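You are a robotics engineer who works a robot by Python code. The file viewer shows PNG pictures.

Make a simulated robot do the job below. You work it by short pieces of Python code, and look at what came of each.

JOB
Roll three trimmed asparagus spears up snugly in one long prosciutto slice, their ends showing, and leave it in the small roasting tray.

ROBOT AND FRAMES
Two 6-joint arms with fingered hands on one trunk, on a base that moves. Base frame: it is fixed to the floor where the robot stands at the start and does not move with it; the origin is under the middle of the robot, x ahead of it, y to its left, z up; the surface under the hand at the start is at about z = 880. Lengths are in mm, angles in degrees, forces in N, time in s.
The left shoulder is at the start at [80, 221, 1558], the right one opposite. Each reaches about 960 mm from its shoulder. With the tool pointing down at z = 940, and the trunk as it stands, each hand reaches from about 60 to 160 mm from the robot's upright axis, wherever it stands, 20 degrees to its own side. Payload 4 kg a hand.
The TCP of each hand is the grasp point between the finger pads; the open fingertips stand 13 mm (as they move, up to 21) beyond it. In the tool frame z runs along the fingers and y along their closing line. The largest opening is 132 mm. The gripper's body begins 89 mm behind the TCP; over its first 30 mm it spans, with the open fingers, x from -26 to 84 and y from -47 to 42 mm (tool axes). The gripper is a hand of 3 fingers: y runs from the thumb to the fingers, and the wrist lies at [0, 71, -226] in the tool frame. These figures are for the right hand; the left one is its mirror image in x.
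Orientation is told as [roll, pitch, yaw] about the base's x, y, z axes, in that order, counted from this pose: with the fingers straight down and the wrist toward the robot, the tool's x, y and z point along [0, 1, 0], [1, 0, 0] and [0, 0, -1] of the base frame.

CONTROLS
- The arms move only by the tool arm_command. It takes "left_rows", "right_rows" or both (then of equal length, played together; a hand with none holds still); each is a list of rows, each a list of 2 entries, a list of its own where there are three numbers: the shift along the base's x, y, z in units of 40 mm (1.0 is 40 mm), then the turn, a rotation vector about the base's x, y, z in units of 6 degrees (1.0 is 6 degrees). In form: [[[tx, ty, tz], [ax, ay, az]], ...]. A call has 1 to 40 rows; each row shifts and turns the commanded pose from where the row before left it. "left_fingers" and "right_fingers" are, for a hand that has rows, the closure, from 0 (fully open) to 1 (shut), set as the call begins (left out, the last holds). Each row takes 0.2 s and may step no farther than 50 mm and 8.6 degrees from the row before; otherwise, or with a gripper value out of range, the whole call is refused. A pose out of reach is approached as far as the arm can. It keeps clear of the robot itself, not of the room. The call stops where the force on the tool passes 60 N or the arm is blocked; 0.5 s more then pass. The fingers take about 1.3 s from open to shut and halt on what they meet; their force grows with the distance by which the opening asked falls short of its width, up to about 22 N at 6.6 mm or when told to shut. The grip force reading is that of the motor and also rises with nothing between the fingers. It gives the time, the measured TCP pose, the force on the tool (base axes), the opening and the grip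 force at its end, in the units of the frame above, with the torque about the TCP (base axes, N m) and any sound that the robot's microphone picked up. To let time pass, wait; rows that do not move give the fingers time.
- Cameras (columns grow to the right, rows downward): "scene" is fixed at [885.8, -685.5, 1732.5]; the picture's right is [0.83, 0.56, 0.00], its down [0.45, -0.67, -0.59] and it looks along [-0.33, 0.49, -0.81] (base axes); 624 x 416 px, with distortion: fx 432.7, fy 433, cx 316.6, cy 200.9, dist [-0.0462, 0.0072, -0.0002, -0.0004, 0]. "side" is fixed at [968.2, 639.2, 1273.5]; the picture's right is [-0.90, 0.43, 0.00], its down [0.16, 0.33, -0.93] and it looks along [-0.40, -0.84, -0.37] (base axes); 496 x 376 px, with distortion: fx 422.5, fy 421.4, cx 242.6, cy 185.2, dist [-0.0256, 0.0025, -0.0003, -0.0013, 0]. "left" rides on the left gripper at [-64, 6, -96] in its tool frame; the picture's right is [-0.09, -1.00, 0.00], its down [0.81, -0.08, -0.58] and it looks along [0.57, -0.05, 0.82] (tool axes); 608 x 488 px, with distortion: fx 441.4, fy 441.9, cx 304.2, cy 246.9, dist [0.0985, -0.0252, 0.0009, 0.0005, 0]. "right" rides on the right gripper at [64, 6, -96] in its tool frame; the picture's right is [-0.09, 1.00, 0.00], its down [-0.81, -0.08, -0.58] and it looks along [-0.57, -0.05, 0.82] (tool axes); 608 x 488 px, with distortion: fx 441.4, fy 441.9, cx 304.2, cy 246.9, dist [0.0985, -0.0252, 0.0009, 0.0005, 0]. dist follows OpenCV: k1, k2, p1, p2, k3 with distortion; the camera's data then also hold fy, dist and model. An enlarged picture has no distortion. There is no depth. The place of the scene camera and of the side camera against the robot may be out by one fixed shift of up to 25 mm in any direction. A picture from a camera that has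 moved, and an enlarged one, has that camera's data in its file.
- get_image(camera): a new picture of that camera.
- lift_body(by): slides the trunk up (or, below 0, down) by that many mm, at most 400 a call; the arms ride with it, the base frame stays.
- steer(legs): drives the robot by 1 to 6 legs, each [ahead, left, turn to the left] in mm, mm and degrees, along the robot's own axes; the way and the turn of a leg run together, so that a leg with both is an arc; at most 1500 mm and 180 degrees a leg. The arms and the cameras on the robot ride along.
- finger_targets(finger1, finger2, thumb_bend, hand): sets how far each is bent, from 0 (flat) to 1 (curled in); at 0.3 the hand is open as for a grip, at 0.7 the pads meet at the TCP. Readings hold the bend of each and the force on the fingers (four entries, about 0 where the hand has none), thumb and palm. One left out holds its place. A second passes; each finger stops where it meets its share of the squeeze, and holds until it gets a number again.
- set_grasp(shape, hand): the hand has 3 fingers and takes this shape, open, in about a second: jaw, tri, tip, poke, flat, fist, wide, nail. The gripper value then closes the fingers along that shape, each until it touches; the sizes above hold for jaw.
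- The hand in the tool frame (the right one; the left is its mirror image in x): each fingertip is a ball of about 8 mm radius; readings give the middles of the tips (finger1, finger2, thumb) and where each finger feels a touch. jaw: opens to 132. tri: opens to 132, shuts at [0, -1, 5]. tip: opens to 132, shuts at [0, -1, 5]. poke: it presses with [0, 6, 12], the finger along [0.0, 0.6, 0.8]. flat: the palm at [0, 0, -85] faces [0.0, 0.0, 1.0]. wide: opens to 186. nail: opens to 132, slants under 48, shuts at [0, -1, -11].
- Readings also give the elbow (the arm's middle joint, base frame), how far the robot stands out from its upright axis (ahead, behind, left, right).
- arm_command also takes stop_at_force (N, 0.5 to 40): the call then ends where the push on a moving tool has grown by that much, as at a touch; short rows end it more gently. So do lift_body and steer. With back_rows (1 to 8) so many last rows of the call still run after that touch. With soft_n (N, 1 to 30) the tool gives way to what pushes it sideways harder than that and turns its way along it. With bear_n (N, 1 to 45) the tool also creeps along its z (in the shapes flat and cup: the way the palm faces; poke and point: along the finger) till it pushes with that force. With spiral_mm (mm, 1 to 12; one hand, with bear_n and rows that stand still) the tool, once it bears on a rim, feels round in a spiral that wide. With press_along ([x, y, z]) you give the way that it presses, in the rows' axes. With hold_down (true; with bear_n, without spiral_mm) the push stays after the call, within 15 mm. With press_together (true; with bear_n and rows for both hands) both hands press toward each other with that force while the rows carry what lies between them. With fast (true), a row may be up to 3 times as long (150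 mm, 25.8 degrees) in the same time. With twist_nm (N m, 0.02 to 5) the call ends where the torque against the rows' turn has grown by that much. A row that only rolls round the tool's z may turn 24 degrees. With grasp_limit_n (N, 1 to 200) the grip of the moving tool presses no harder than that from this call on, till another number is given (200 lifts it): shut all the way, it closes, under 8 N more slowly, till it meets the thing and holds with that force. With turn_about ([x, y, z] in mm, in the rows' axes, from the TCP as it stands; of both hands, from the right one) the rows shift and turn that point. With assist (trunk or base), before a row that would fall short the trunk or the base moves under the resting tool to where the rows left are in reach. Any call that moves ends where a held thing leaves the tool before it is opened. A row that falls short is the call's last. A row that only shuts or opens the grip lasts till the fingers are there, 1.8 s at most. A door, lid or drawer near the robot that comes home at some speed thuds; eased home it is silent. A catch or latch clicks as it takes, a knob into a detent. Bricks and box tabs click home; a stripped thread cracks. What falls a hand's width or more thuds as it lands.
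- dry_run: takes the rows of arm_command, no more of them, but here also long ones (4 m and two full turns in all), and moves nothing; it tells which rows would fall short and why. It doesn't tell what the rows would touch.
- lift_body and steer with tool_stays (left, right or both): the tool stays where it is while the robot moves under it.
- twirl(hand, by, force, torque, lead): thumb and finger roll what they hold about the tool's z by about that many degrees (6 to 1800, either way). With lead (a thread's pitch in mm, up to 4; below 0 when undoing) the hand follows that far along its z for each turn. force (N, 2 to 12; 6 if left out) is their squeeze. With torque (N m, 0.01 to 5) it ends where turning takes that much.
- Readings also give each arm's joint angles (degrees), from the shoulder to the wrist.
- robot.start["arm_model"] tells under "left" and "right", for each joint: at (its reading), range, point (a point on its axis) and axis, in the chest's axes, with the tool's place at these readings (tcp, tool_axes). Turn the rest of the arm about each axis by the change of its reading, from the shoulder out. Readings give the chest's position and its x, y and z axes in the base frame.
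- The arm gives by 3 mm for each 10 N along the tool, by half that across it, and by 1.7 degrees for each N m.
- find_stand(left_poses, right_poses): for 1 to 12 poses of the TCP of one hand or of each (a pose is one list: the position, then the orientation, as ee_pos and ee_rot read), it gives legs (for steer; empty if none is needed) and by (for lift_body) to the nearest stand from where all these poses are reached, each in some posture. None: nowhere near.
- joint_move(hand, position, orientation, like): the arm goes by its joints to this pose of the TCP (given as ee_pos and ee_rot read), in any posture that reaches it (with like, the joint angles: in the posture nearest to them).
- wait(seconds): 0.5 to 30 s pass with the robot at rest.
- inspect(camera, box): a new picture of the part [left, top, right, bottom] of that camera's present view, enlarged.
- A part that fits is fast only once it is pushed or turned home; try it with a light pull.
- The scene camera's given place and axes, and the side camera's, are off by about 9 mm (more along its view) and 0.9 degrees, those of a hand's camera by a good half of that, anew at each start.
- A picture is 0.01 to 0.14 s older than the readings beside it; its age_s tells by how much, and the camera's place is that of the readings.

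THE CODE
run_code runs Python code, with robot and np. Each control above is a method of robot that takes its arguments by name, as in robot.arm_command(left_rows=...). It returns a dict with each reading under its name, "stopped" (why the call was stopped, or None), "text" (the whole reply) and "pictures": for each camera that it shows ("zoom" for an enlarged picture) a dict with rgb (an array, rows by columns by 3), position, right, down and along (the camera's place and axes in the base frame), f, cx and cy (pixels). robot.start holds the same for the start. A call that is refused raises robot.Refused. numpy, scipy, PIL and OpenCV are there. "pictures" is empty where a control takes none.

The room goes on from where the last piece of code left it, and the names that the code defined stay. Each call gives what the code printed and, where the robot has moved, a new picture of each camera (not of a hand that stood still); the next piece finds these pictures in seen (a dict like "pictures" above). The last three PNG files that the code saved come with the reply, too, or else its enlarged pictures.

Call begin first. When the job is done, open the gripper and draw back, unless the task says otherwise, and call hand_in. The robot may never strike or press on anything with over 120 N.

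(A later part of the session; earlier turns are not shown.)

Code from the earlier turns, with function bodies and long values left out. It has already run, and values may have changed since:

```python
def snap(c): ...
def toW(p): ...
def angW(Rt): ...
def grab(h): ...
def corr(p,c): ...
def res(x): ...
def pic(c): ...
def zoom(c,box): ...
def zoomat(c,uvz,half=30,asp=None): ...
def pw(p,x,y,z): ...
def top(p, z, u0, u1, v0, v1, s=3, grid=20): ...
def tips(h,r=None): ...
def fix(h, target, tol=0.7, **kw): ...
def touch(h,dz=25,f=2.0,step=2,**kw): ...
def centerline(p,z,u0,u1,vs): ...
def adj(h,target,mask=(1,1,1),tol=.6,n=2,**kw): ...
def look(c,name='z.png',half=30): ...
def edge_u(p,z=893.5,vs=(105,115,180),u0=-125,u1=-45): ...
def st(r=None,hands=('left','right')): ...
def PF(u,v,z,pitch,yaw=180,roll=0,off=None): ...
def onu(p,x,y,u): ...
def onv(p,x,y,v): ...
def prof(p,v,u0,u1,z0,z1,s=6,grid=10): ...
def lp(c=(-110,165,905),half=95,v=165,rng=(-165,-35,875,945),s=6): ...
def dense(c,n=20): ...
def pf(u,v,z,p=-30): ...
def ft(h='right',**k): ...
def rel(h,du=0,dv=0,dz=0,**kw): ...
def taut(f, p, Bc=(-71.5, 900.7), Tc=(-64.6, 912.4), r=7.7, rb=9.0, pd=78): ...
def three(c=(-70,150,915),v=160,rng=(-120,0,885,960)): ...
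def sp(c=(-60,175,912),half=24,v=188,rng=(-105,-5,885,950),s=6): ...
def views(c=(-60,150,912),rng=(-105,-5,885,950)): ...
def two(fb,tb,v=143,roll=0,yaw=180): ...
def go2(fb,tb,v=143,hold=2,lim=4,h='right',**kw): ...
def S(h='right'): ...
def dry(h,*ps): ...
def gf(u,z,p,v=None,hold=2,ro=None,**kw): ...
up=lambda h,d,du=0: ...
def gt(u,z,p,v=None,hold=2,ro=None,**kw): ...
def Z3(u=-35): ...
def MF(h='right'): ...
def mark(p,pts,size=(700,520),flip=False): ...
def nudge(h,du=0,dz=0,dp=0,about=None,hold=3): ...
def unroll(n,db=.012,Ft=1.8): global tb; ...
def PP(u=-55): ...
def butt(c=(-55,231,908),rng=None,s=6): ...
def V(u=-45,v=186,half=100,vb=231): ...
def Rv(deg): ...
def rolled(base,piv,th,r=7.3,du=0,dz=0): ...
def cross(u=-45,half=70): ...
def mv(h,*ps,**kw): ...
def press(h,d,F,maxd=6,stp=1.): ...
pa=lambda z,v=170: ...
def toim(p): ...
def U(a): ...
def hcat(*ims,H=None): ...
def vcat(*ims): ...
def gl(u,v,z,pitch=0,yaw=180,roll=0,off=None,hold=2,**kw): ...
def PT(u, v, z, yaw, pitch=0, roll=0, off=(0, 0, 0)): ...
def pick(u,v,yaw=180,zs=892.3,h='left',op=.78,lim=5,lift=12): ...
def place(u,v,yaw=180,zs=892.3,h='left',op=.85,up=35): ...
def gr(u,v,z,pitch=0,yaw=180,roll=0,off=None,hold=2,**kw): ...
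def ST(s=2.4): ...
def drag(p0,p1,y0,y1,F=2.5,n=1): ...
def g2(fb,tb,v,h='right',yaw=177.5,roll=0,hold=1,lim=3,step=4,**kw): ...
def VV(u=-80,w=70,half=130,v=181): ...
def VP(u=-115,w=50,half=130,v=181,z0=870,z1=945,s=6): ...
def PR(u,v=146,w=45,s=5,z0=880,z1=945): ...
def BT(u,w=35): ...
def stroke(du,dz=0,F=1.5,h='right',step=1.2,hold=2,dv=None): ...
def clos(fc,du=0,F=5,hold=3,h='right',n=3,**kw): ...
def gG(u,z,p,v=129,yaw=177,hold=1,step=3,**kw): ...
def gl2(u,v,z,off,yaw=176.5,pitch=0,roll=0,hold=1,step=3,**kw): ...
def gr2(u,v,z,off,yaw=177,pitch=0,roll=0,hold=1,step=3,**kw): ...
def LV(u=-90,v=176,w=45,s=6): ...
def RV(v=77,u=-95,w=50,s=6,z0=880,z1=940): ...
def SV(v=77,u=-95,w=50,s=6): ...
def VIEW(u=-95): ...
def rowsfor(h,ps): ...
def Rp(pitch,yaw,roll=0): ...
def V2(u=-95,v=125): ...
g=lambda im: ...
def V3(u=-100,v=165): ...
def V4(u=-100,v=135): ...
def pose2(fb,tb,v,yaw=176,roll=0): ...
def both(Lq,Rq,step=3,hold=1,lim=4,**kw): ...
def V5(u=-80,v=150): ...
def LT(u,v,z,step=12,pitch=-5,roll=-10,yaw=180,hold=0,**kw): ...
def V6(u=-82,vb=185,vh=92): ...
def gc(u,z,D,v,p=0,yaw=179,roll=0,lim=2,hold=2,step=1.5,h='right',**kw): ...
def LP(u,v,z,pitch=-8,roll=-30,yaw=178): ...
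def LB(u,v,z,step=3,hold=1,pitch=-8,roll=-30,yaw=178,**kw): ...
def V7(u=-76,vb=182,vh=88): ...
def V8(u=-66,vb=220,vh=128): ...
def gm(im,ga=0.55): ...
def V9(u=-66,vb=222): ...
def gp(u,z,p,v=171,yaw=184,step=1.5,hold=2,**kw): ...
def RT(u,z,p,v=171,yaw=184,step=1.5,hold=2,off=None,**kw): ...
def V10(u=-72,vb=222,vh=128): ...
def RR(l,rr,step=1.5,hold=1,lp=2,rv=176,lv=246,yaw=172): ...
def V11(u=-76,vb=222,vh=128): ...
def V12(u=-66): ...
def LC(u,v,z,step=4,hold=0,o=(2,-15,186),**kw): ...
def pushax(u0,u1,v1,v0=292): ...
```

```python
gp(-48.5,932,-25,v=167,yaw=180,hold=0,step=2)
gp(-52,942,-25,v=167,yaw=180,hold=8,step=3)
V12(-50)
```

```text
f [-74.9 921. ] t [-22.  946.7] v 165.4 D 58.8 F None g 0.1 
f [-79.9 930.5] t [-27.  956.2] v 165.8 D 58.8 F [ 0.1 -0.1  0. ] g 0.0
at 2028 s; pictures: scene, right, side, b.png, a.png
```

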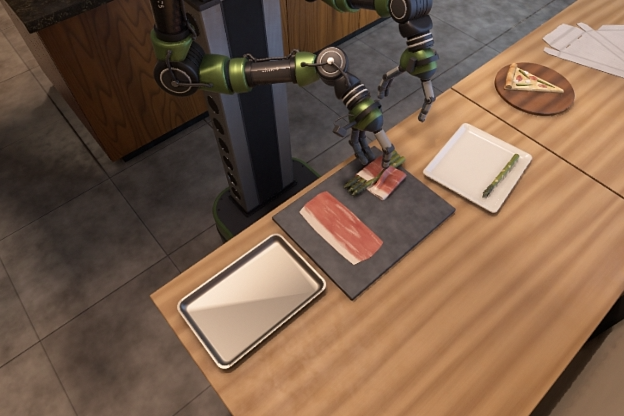

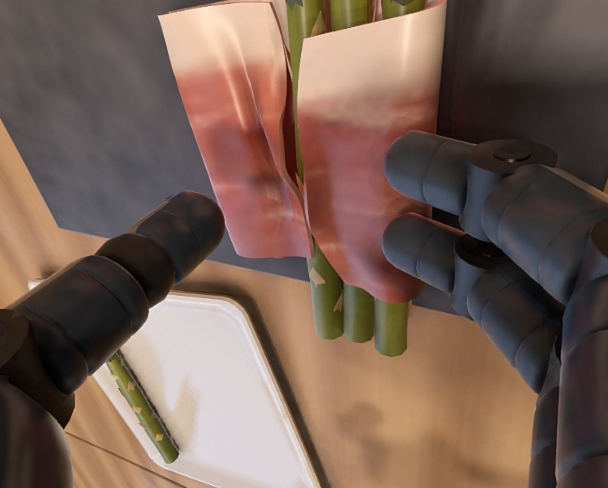

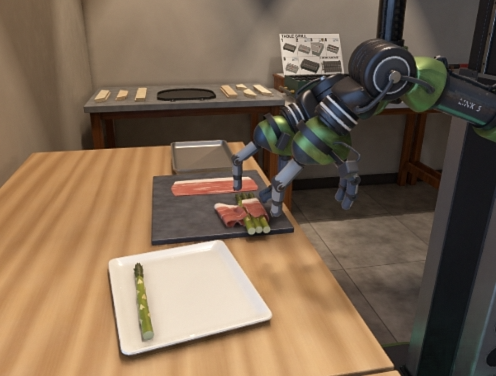

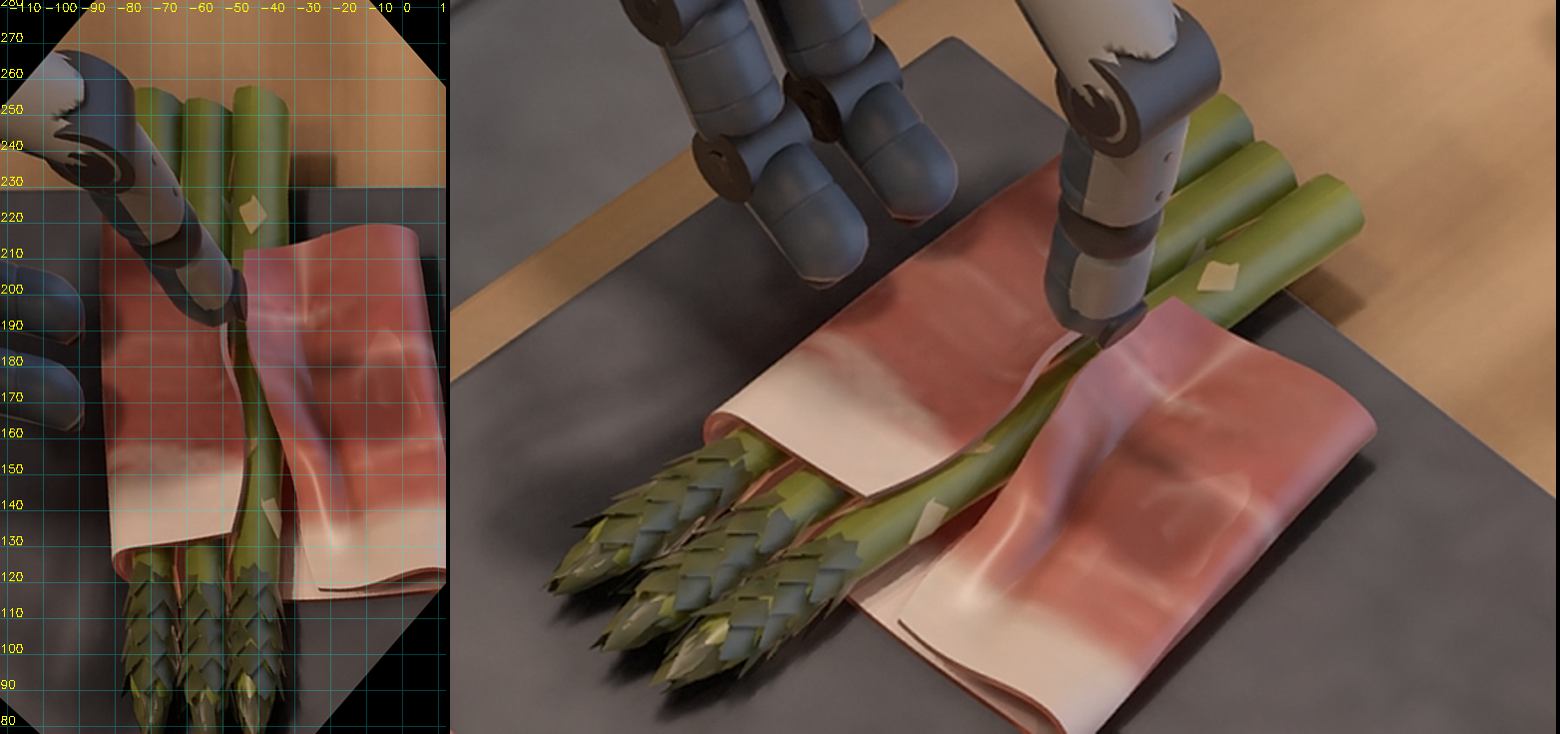

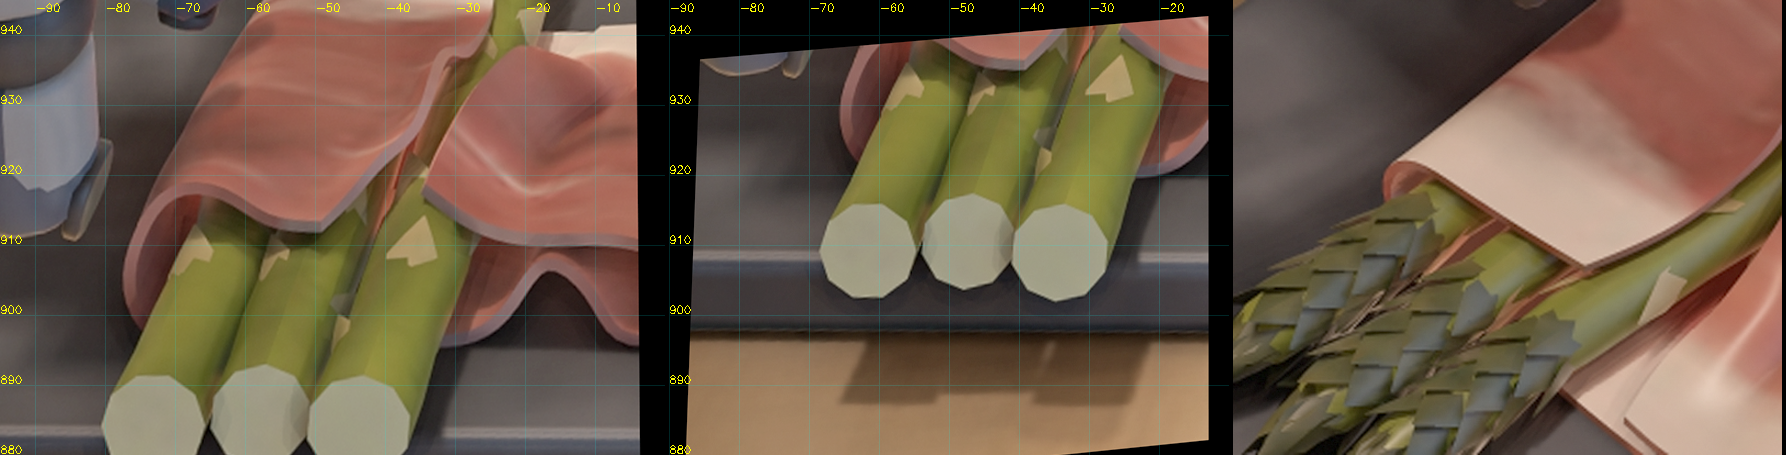

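```python
mv('right',PT(-35,160,985,180,-5,0),step=10,quiet=True)
r=robot.set_grasp(shape='tip',hand='right'); last=r; print(r['right_fingertips'],r['right_width'])
r=mv('right',PT(-35,160,985,180,-5,0),fingers=1.0,hold=8,quiet=True,grasp_limit_n=5); print(r['right_fingertips'],r['right_width'])
r=mv('right',PT(-35,160,985,180,-5,0),fingers=0.85,hold=4,quiet=True); print(r['right_fingertips'],r['right_width'])
a_=zoomat('right',(-25,168,910),150); b_=zoomat('side',(-15,180,908),20); c_=zoomat('scene',(-15,165,908),26)
hcat(top(a_,912,-70,30,105,235,s=4,grid=10),top(c_,912,-70,30,105,235,s=4,grid=10),prof(b_,170,-60,40,885,955,s=7),H=520).save('a.png')
```

```text
[[11.7, 70.7, 7.1], [-11.7, 72.0, 5.9], [-0.6, -74.3, 6.1]] 131.1
[[11.7, 4.7, 4.5], [-11.7, 5.2, 5.0], [0.8, -3.2, 3.2]] 0.0
[[13.0, 17.3, 4.4], [-12.8, 18.0, 6.8], [-0.2, -18.7, 3.7]] 19.4
at 2039 s; pictures: scene, right, side, a.png
```

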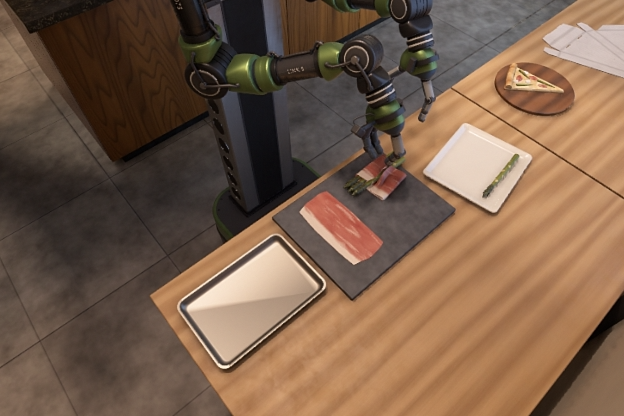

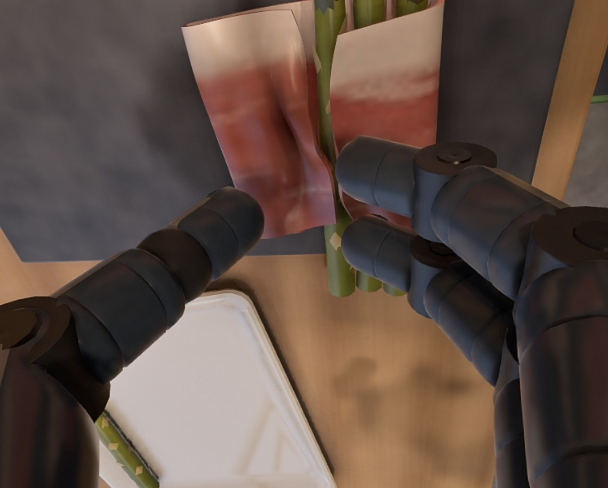

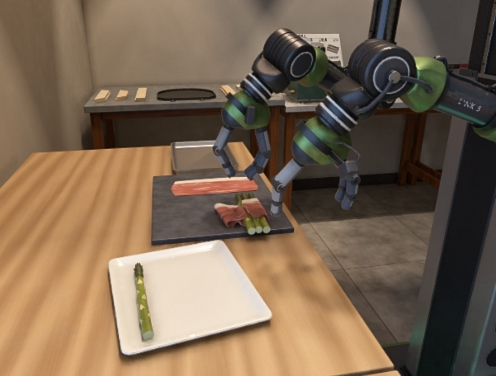

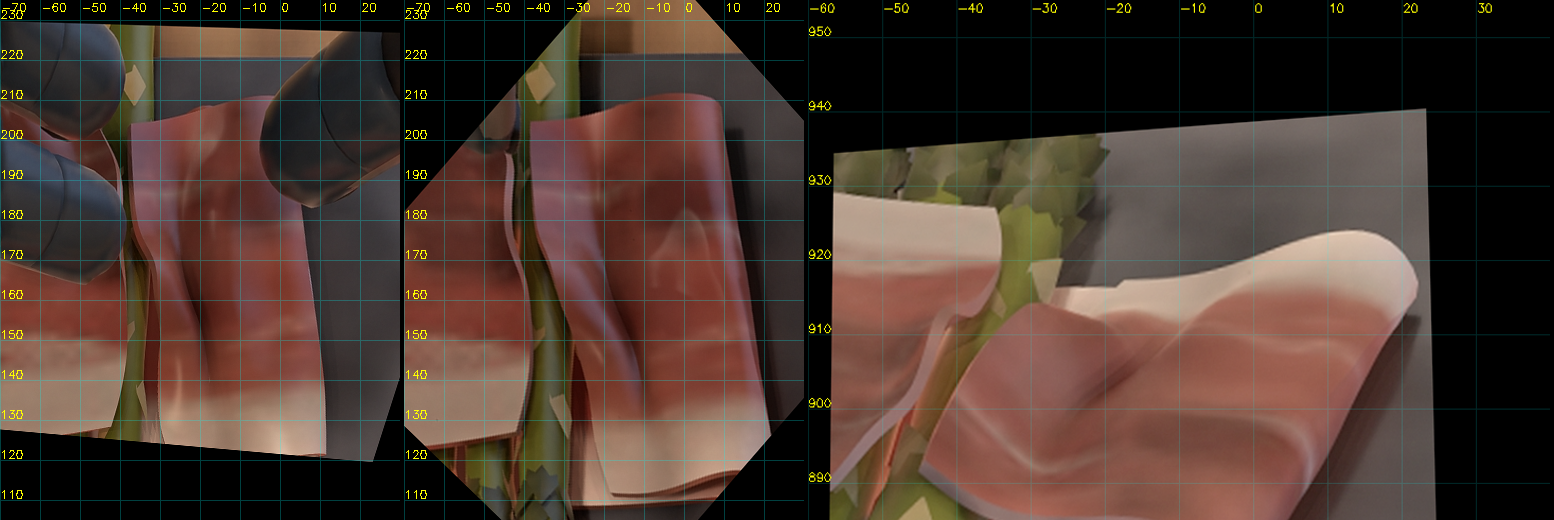

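```python
mv('right',PT(-12,165,950,180,0,0),fingers=1.0,hold=4,quiet=True,step=10,grasp_limit_n=3)
gp(-11,916,0,v=166,yaw=180,hold=1,step=5)
gp(-10,908.5,0,v=166,yaw=180,hold=3,step=2)
gp(2,908.5,0,v=166,yaw=180,hold=2,step=2)
gp(16,908.5,0,v=166,yaw=180,hold=2,step=2)
gp(16,935,0,v=166,yaw=180,hold=2,step=4)
def V13():
    b_=zoomat('side',(0,180,908),24); c_=zoomat('scene',(-10,165,905),34)
    hcat(top(c_,908,-90,50,105,235,s=4,grid=10),prof(b_,170,-60,60,885,955,s=6),gm(c_['rgb'],.8),H=470).save('a.png')
V13()
```

```text
f [-15.3 916.4] t [ -5.2 918.6] v 164.9 D 10.3 F None g 2.9 
f [-14.5 908.5] t [ -4.8 910.7] v 164.0 D 10.0 F [-0.4 -0.1  0.2] g 3.3 
f [ -3.  909.1] t [  6.7 911.3] v 165.2 D 10.0 F [ 0.  -0.2  0. ] g 3.0 
f [ 10.8 909. ] t [ 20.6 911.2] v 163.0 D 10.0 F [-0.1 -0.1 -0.2] g 3.1 
f [ 10.4 935.6] t [ 20.2 937.8] v 164.4 D 10.0 F [ 0.1 -0.1 -0.2] g 3.0
at 2050 s; pictures: scene, right, side
```

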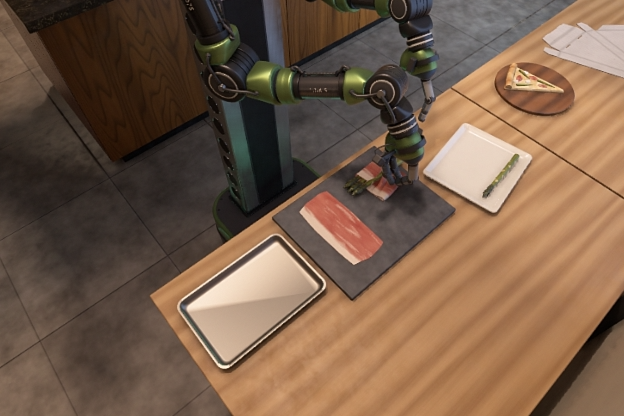

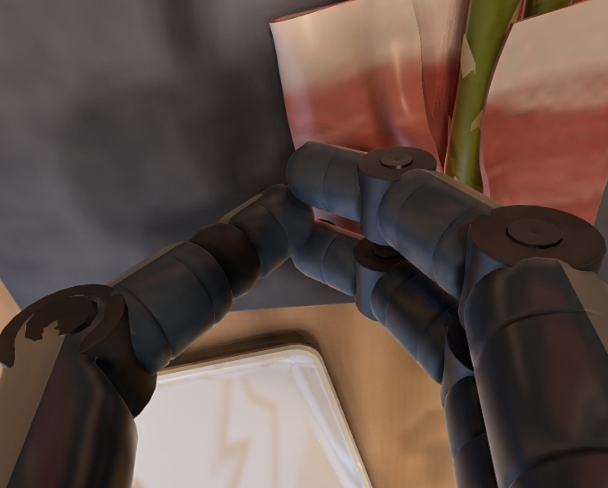

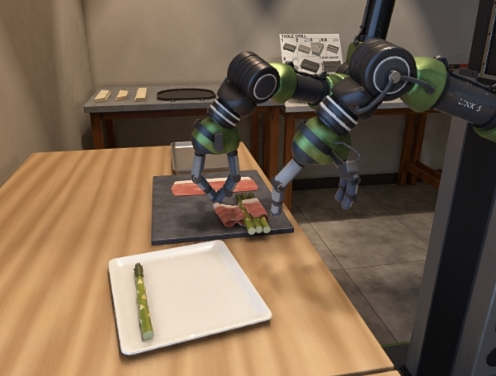

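```python
def V13():
    b_=zoomat('side',(0,180,908),24); c_=zoomat('scene',(-10,165,905),34)
    hcat(top(c_,908,-90,50,105,235,s=4,grid=10),prof(b_,170,-60,60,885,955,s=6),gm(c_['rgb'],.8),H=430).save('a.png')
V13()
```

```text
at 2050 s; pictures: a.png
```

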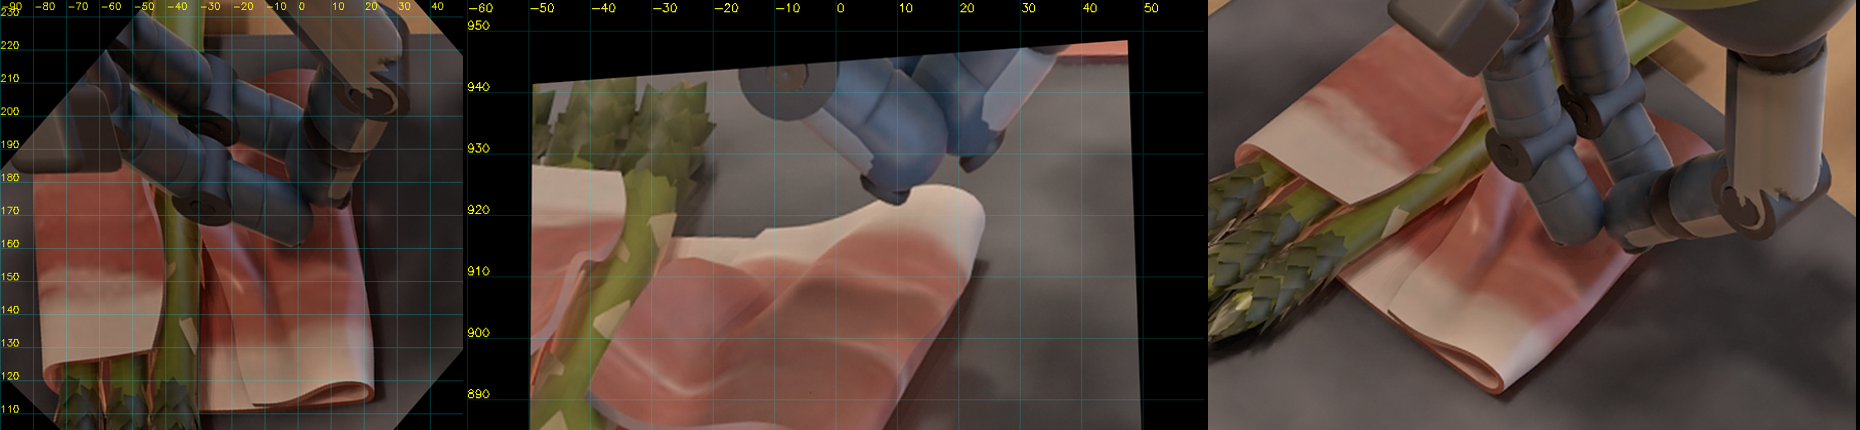

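```python
def FB(u,z,p,v=167,yaw=182,step=1.5,hold=1,**kw):
    ft=np.array(last['right_fingertips']); off=np.array([0,ft[:2,1].mean(),ft[:2,2].mean()])
    r=mv('right',PT(u,v,z,yaw,p,0,off=off),hold=hold,quiet=True,step=step,**kw)
    t=tips('right');print('f',t[:2].mean(0).round(1),'t',t[2].round(1),'F',MF('right'),'w',r['right_width'],(r['stopped'] or '')[:40]);return r
gp(-15,945,-20,v=167,yaw=182,hold=4,step=6,fingers=0.84,grasp_limit_n=4)
FB(-42,928,-25,step=5)
FB(-38,917.5,-25,step=2,hold=2)
FB(-33,915,-25,hold=2)
FB(-28,909.5,-25,hold=2)
V13()
```

```text
f [-33.3 939.6] t [  2.6 953.7] v 166.7 D 38.7 F [0.3 0.2 0.3] g 0.1 
f [-43.1 166.1 929.7] t [ -8.5 167.9 946.9] F None w 20.3 
f [-38.3 165.9 917.7] t [ -3.7 167.7 934.9] F [ 0.1 -0.5 -0.1] w 20.3 
f [-34.8 165.4 916.9] t [ -0.2 167.2 934.1] F [-0.6 -0.5  2.7] w 20.2 
f [-28.8 166.2 916. ] t [  5.1 167.7 932.7] F [ 1.8 -2.7 10. ] w 20.3
at 2058 s; pictures: scene, right, side, a.png
```

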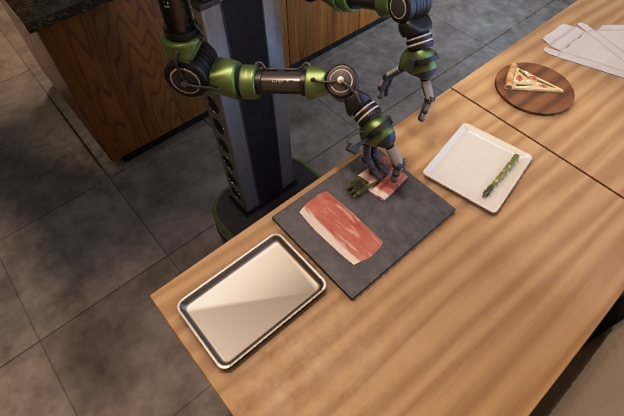

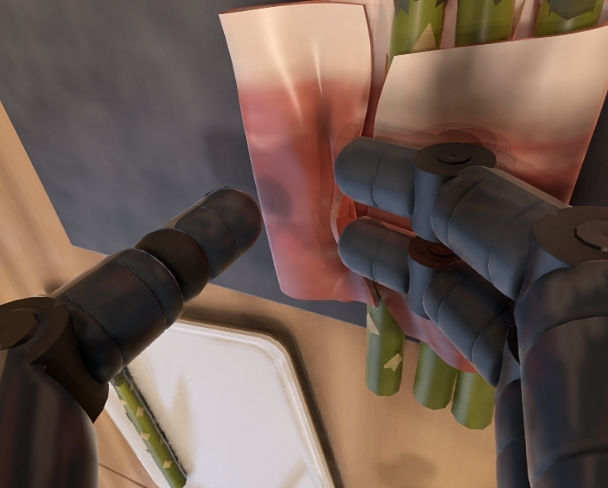

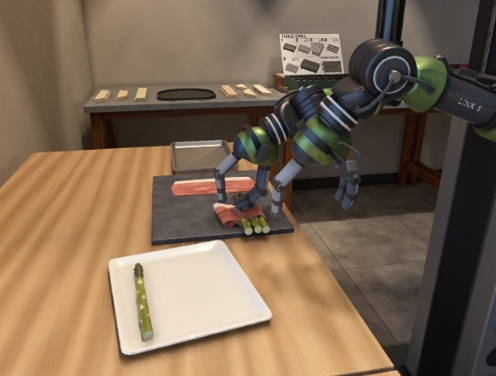

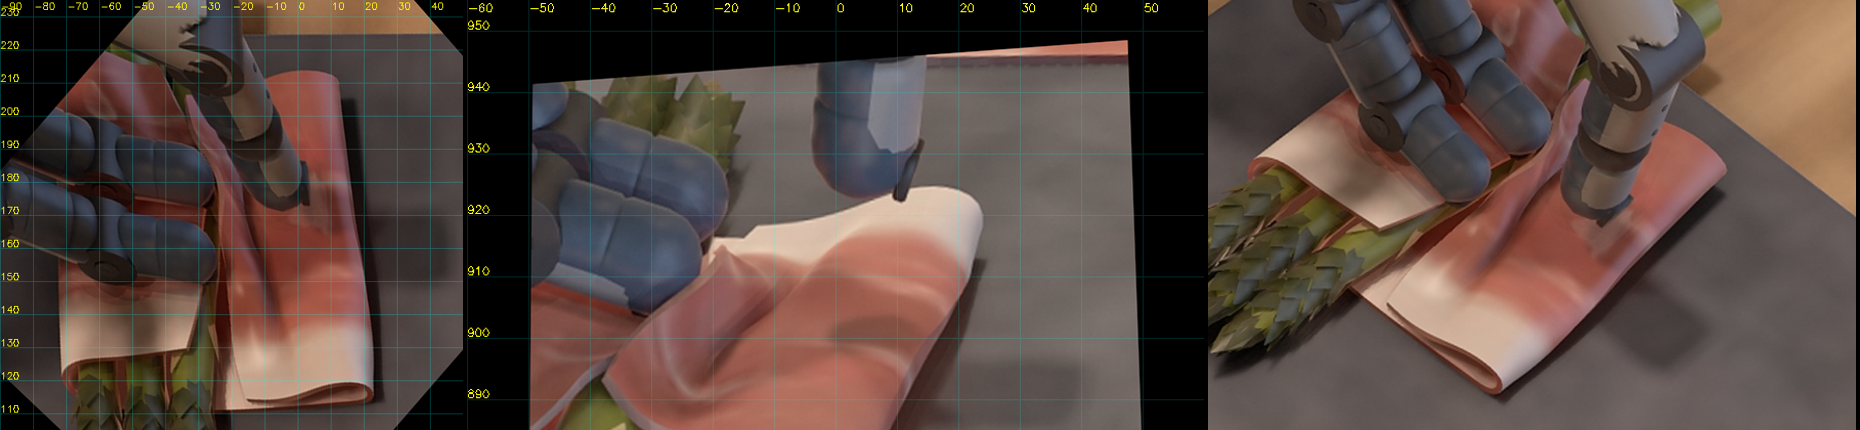

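```python
FB(-31,919,-25,step=2,hold=0)
FB(-33,930,-15,step=3,hold=0)
FB(-31,932,15,step=3,hold=3,fingers=0.89)
def V14(uc=-15):
    b_=zoomat('side',(uc,180,910),20); c_=zoomat('scene',(uc,160,905),26)
    hcat(prof(b_,170,uc-45,uc+50,885,945,s=7),gm(c_['rgb'],.8),gm(snap('right')['rgb'],.7),H=420).save('a.png')
V14()
```

```text
f [-36.5 165.9 917.7] t [  1.1 167.2 936.5] F None w 20.9 
f [-32.6 165.4 933.2] t [  5.4 167.  944.2] F None w 21.4 
f [-28.5 166.2 931.1] t [  2.7 167.3 924.6] F [-0.1  0.1 -0.5] w 14.2
at 2064 s; pictures: scene, right, side, a.png
```

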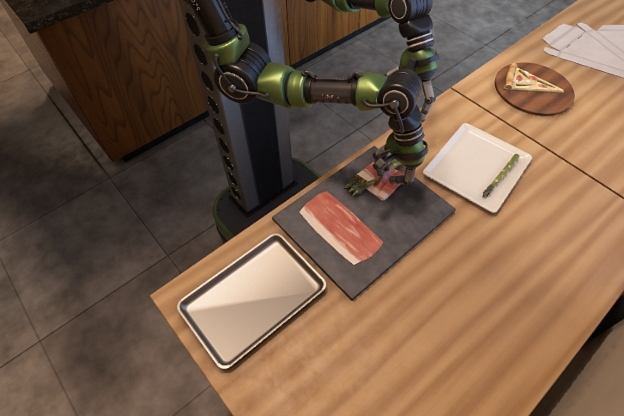

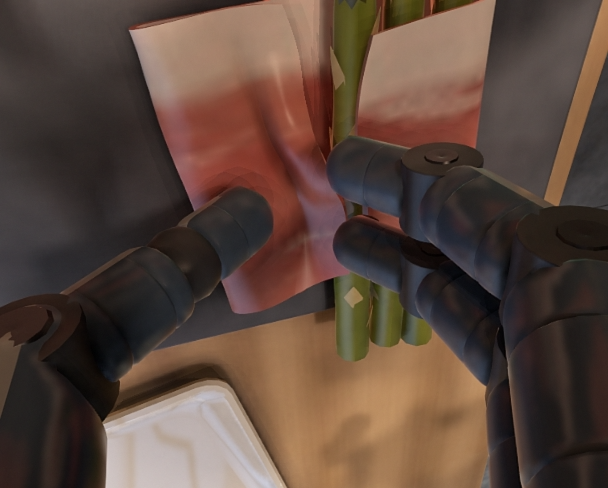

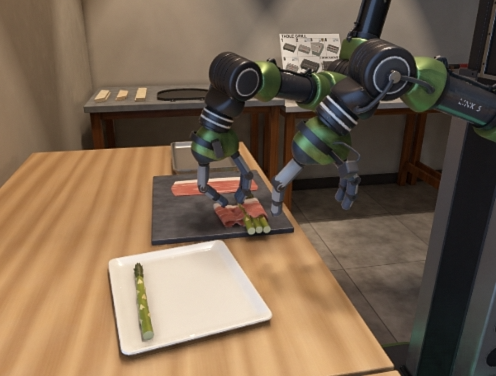

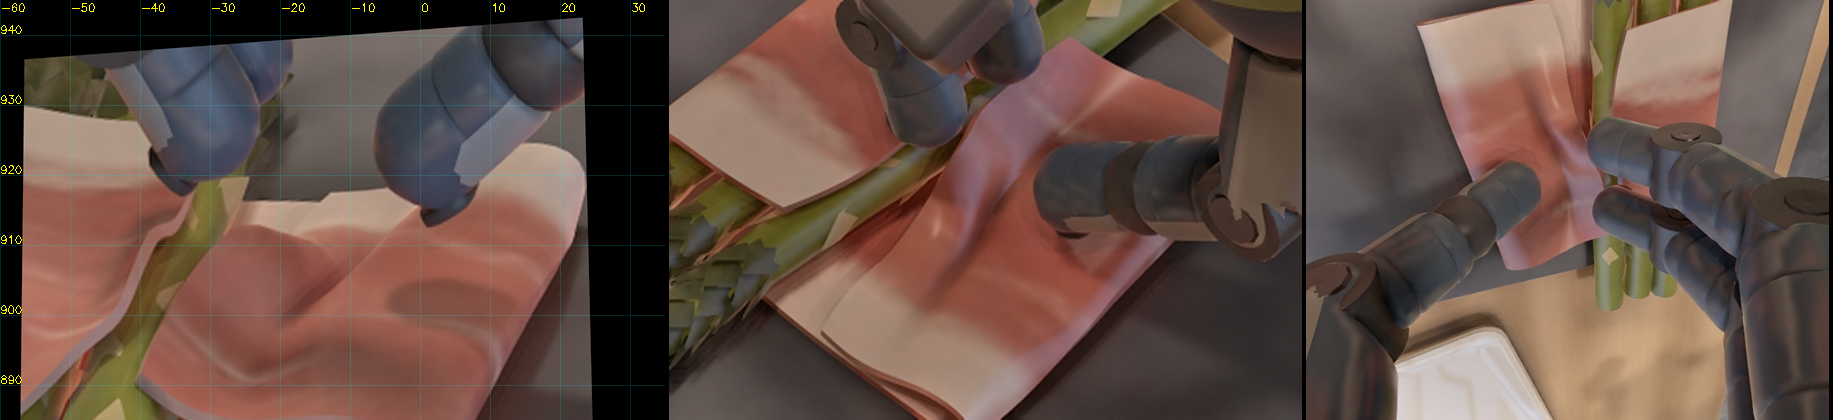

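```python
FB(-40,926,15,step=3,hold=0)
FB(-39.5,919.8,15,step=2,hold=2)
FB(-33,917,15,step=1.5,hold=2)
V14()
```

```text
f [-41.3 164.4 926.3] t [-10.2 165.4 919.8] F None w 14.2 
f [-41.5 165.7 919.8] t [-10.3 166.7 913.3] F [-0.1  0.1  0.4] w 14.2 
f [-34.7 166.4 917.4] t [ -3.6 167.5 910.9] F [-0.3 -0.4  1.9] w 14.2
at 2068 s; pictures: scene, right, side, a.png
```

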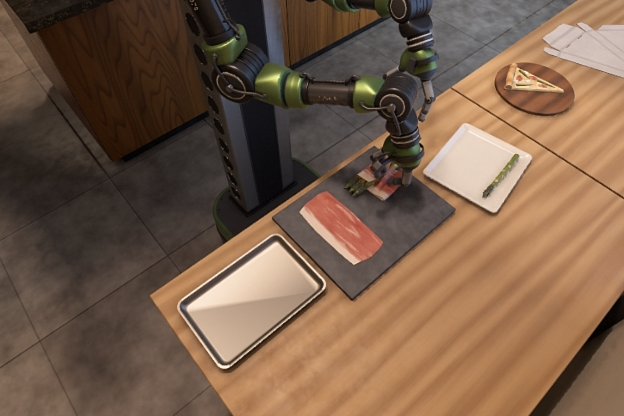

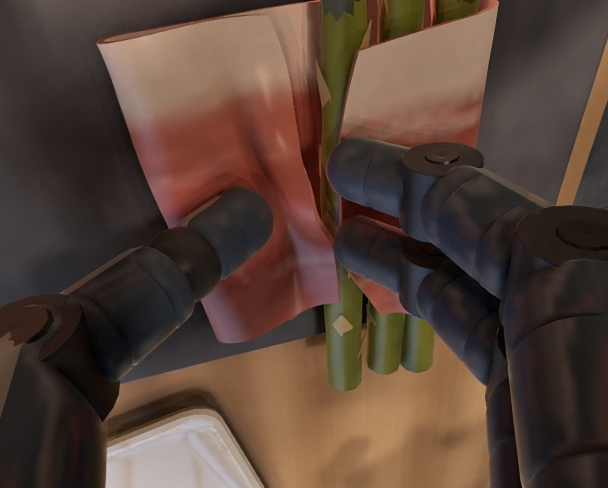

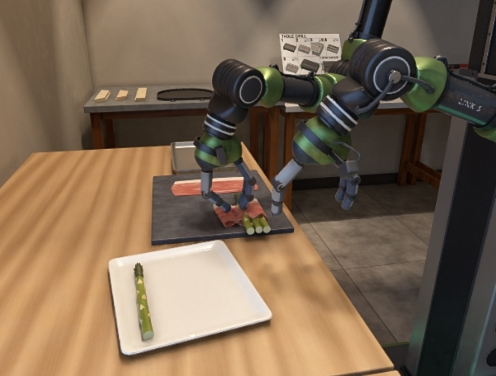

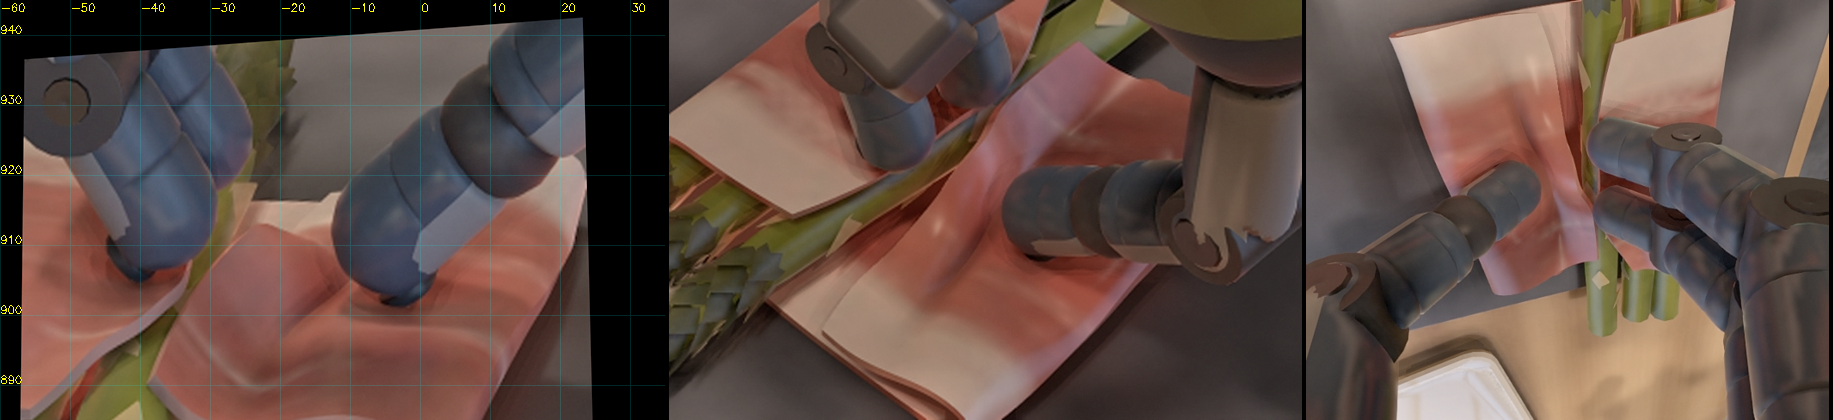

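```python
gp(-17.5,914.8,15,v=167,yaw=182,hold=0,step=1.5)
gp(-14,912.8,15,v=167,yaw=182,hold=2,step=1,fingers=0.95,grasp_limit_n=4)
gp(-11.5,908.6,15,v=167,yaw=182,hold=2,step=1.2)
V14(-10)
```

```text
f [-34.4 918.4] t [ -3.4 910.9] v 167.2 D 31.9 F None g 0.0 
R uvz [-17.1 165.6 920.2] pyr [  15.1 -178.    -0.4] F [ 0.1 -0.6  1.3] w 11.1 gf 4.1 ff [0.0, 0.1, 0.0, 0.0, 0.1, 0.1] | cmd [-17.1 165.6 920.2]
STOPPED stopped in row 4 (right hand): the held thing left the tool; the commanded pose is now the measured one
f [-25.1 916.7] t [ -3.1 912.1] v 167.2 D 22.4 F [ 1.2 -1.2  3.5] g 0.0 
f [-22.  914.7] t [  0.5 909.9] v 167.8 D 23.0 F [ 1.3 -1.9  7.9] g 0.1
at 2073 s; pictures: scene, right, side, a.png
```

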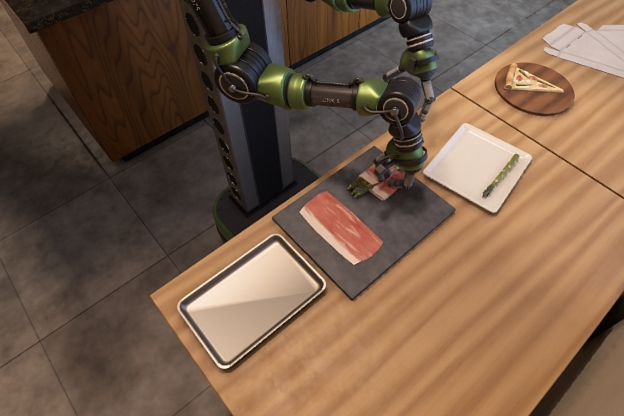

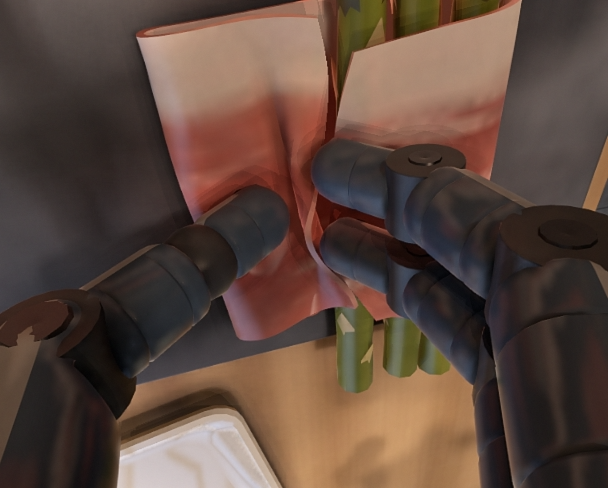

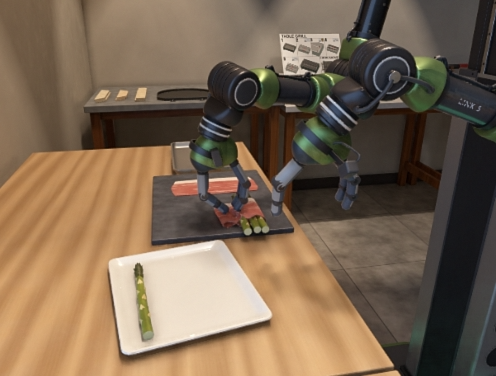

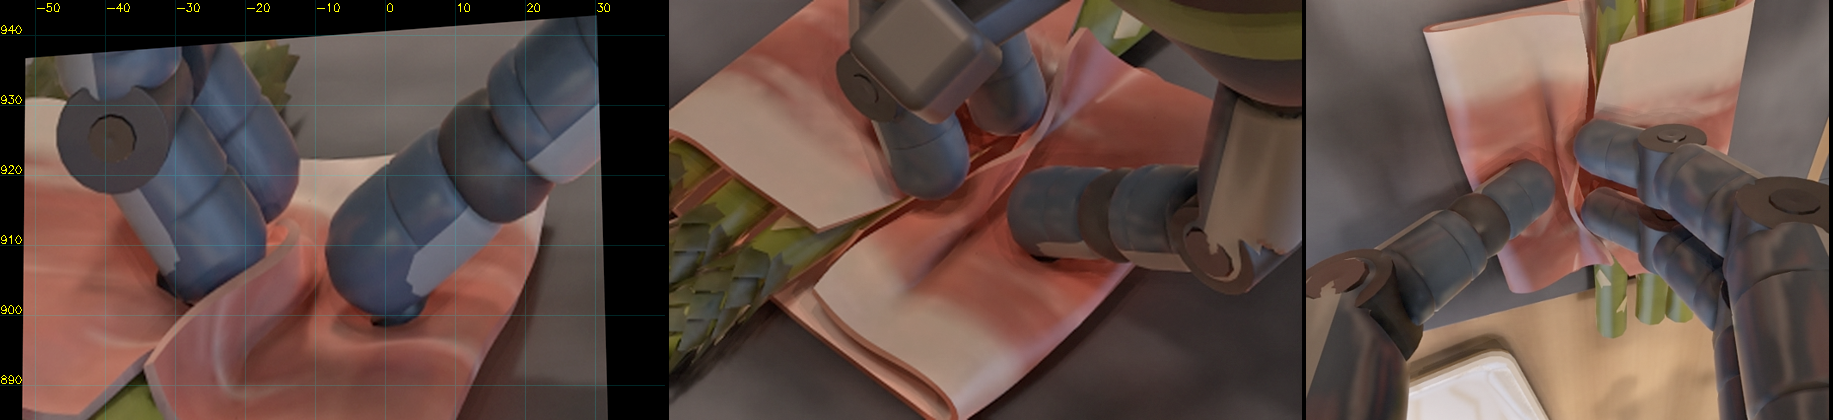

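```python
gp(-11.5,912,15,v=167,yaw=182,hold=2,step=1.2)
gp(-11.5,914.5,15,v=167,yaw=182,hold=3,step=1.2)
V14(-10)
hcat(prof(zoomat('side',(-40,215,908),24),215,-85,25,880,945,s=7),top(zoomat('scene',(-35,165,901),42),901,-100,30,70,265,s=2.4,grid=10),H=455).save('b.png')
```

```text
f [-24.  916.7] t [ -1.2 911.8] v 167.2 D 23.4 F [ 1.3 -0.4  3.8] g 0.1 
f [-24.  915.9] t [ -1.4 911.6] v 169.3 D 23.0 F [ 0.2 -0.2  0.9] g 0.0
at 2075 s; pictures: scene, side, a.png, b.png
```

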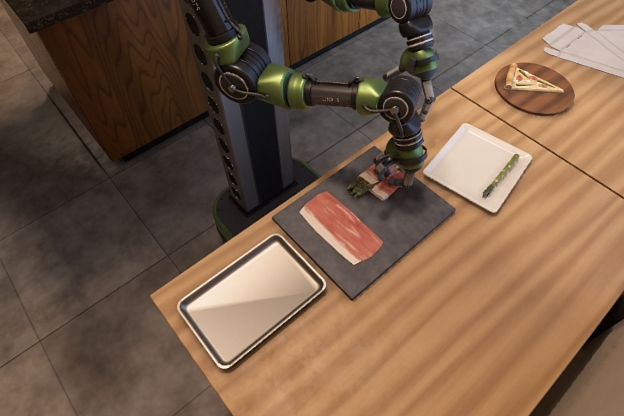

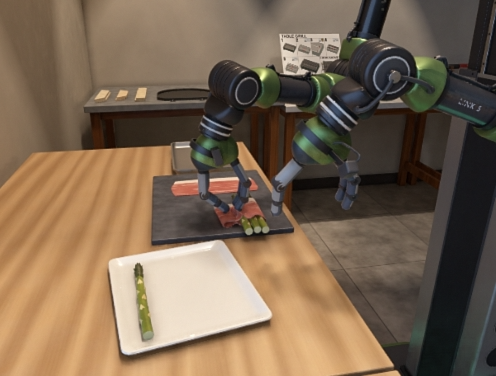

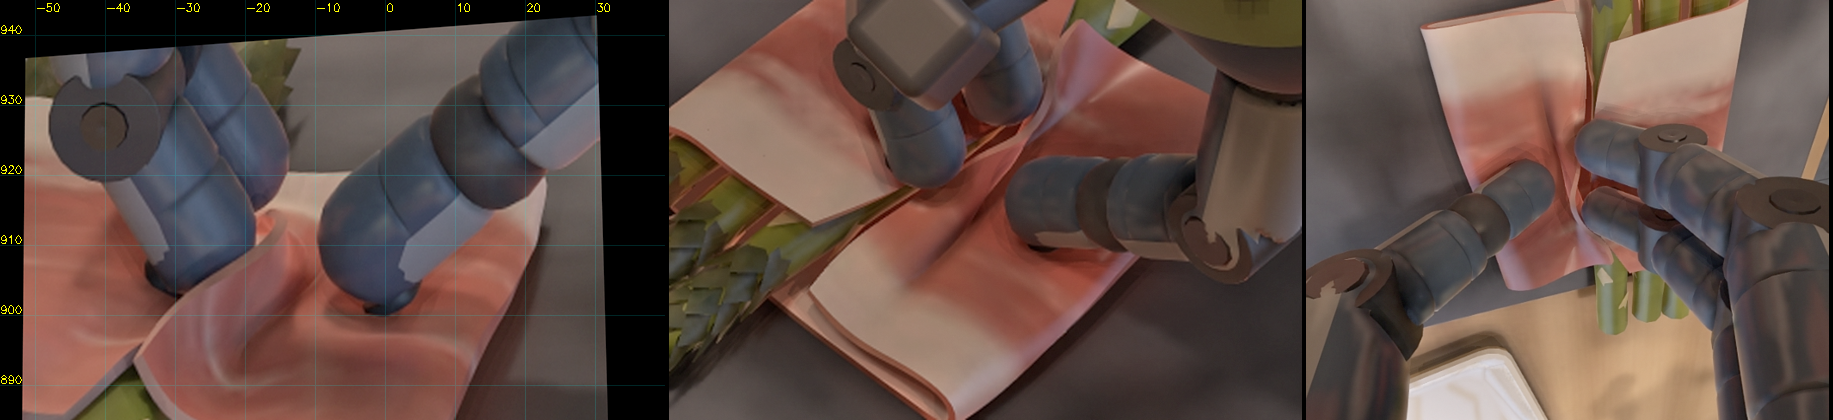

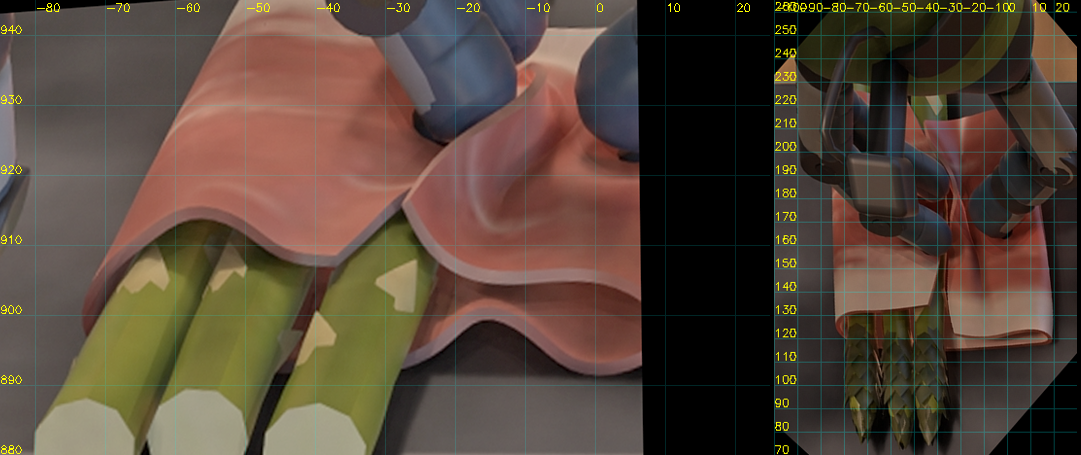

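```python
gp(-11.5,913.3,24,v=169,yaw=182,hold=2,step=1.2)
r=gp(-11.5,913.3,24,v=169,yaw=182,hold=8,step=1.2,fingers=1.0,grasp_limit_n=5)
print(r['right_fingertips'],r['right_width'])
V14(-10)
```

```text
f [-23.3 916.2] t [ -2.1 907.8] v 170.6 D 22.8 F [ 0.5 -0.1  0.2] g 0.0 
f [-17.3 911.3] t [ -7.9 908.2] v 170.7 D 9.8 F [-0.2 -0.1  0.2] g 4.5 
[[11.7, 2.6, 6.6], [-12.2, 4.8, 6.5], [-0.1, -6.1, 5.6]] 0.0
at 2078 s; pictures: scene, right, side, a.png
```

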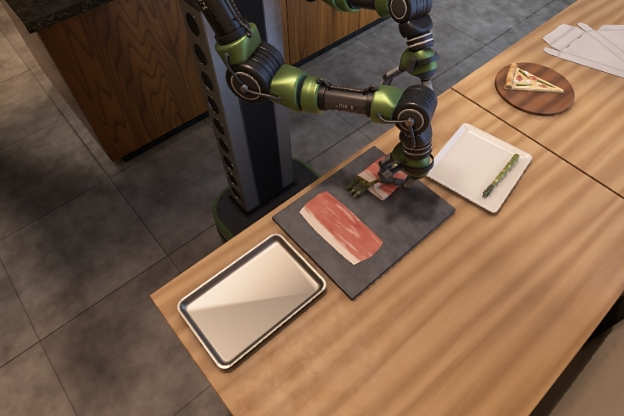

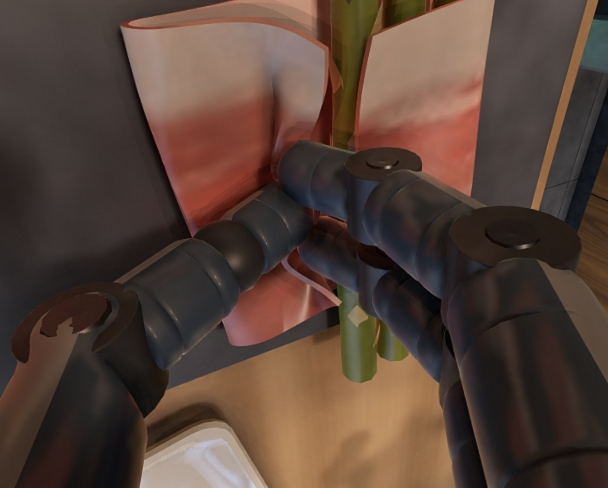

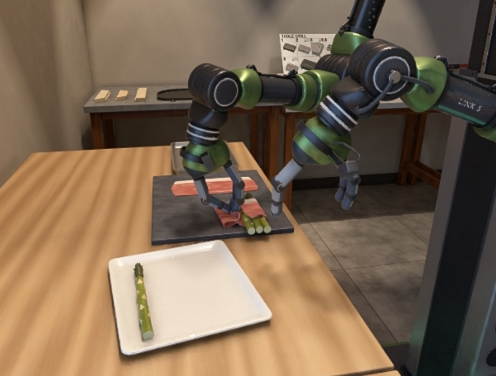

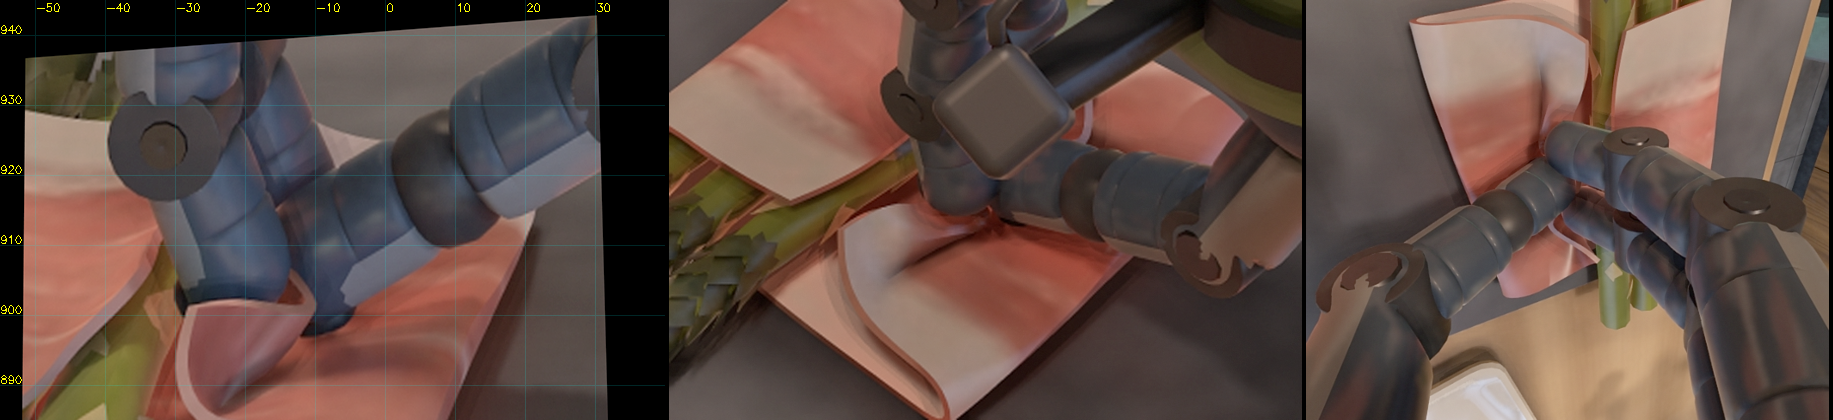

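```python
import time, inspect as _insp
r=gp(-11.5,926,24,v=169,yaw=182)
V14(-15)
```

```text
f [-15.7 925.8] t [ -7.1 922.5] v 171.0 D 9.2 F [-0.6  0.   0.2] g 5.0
at 2081 s; pictures: scene, right, side, a.png
```

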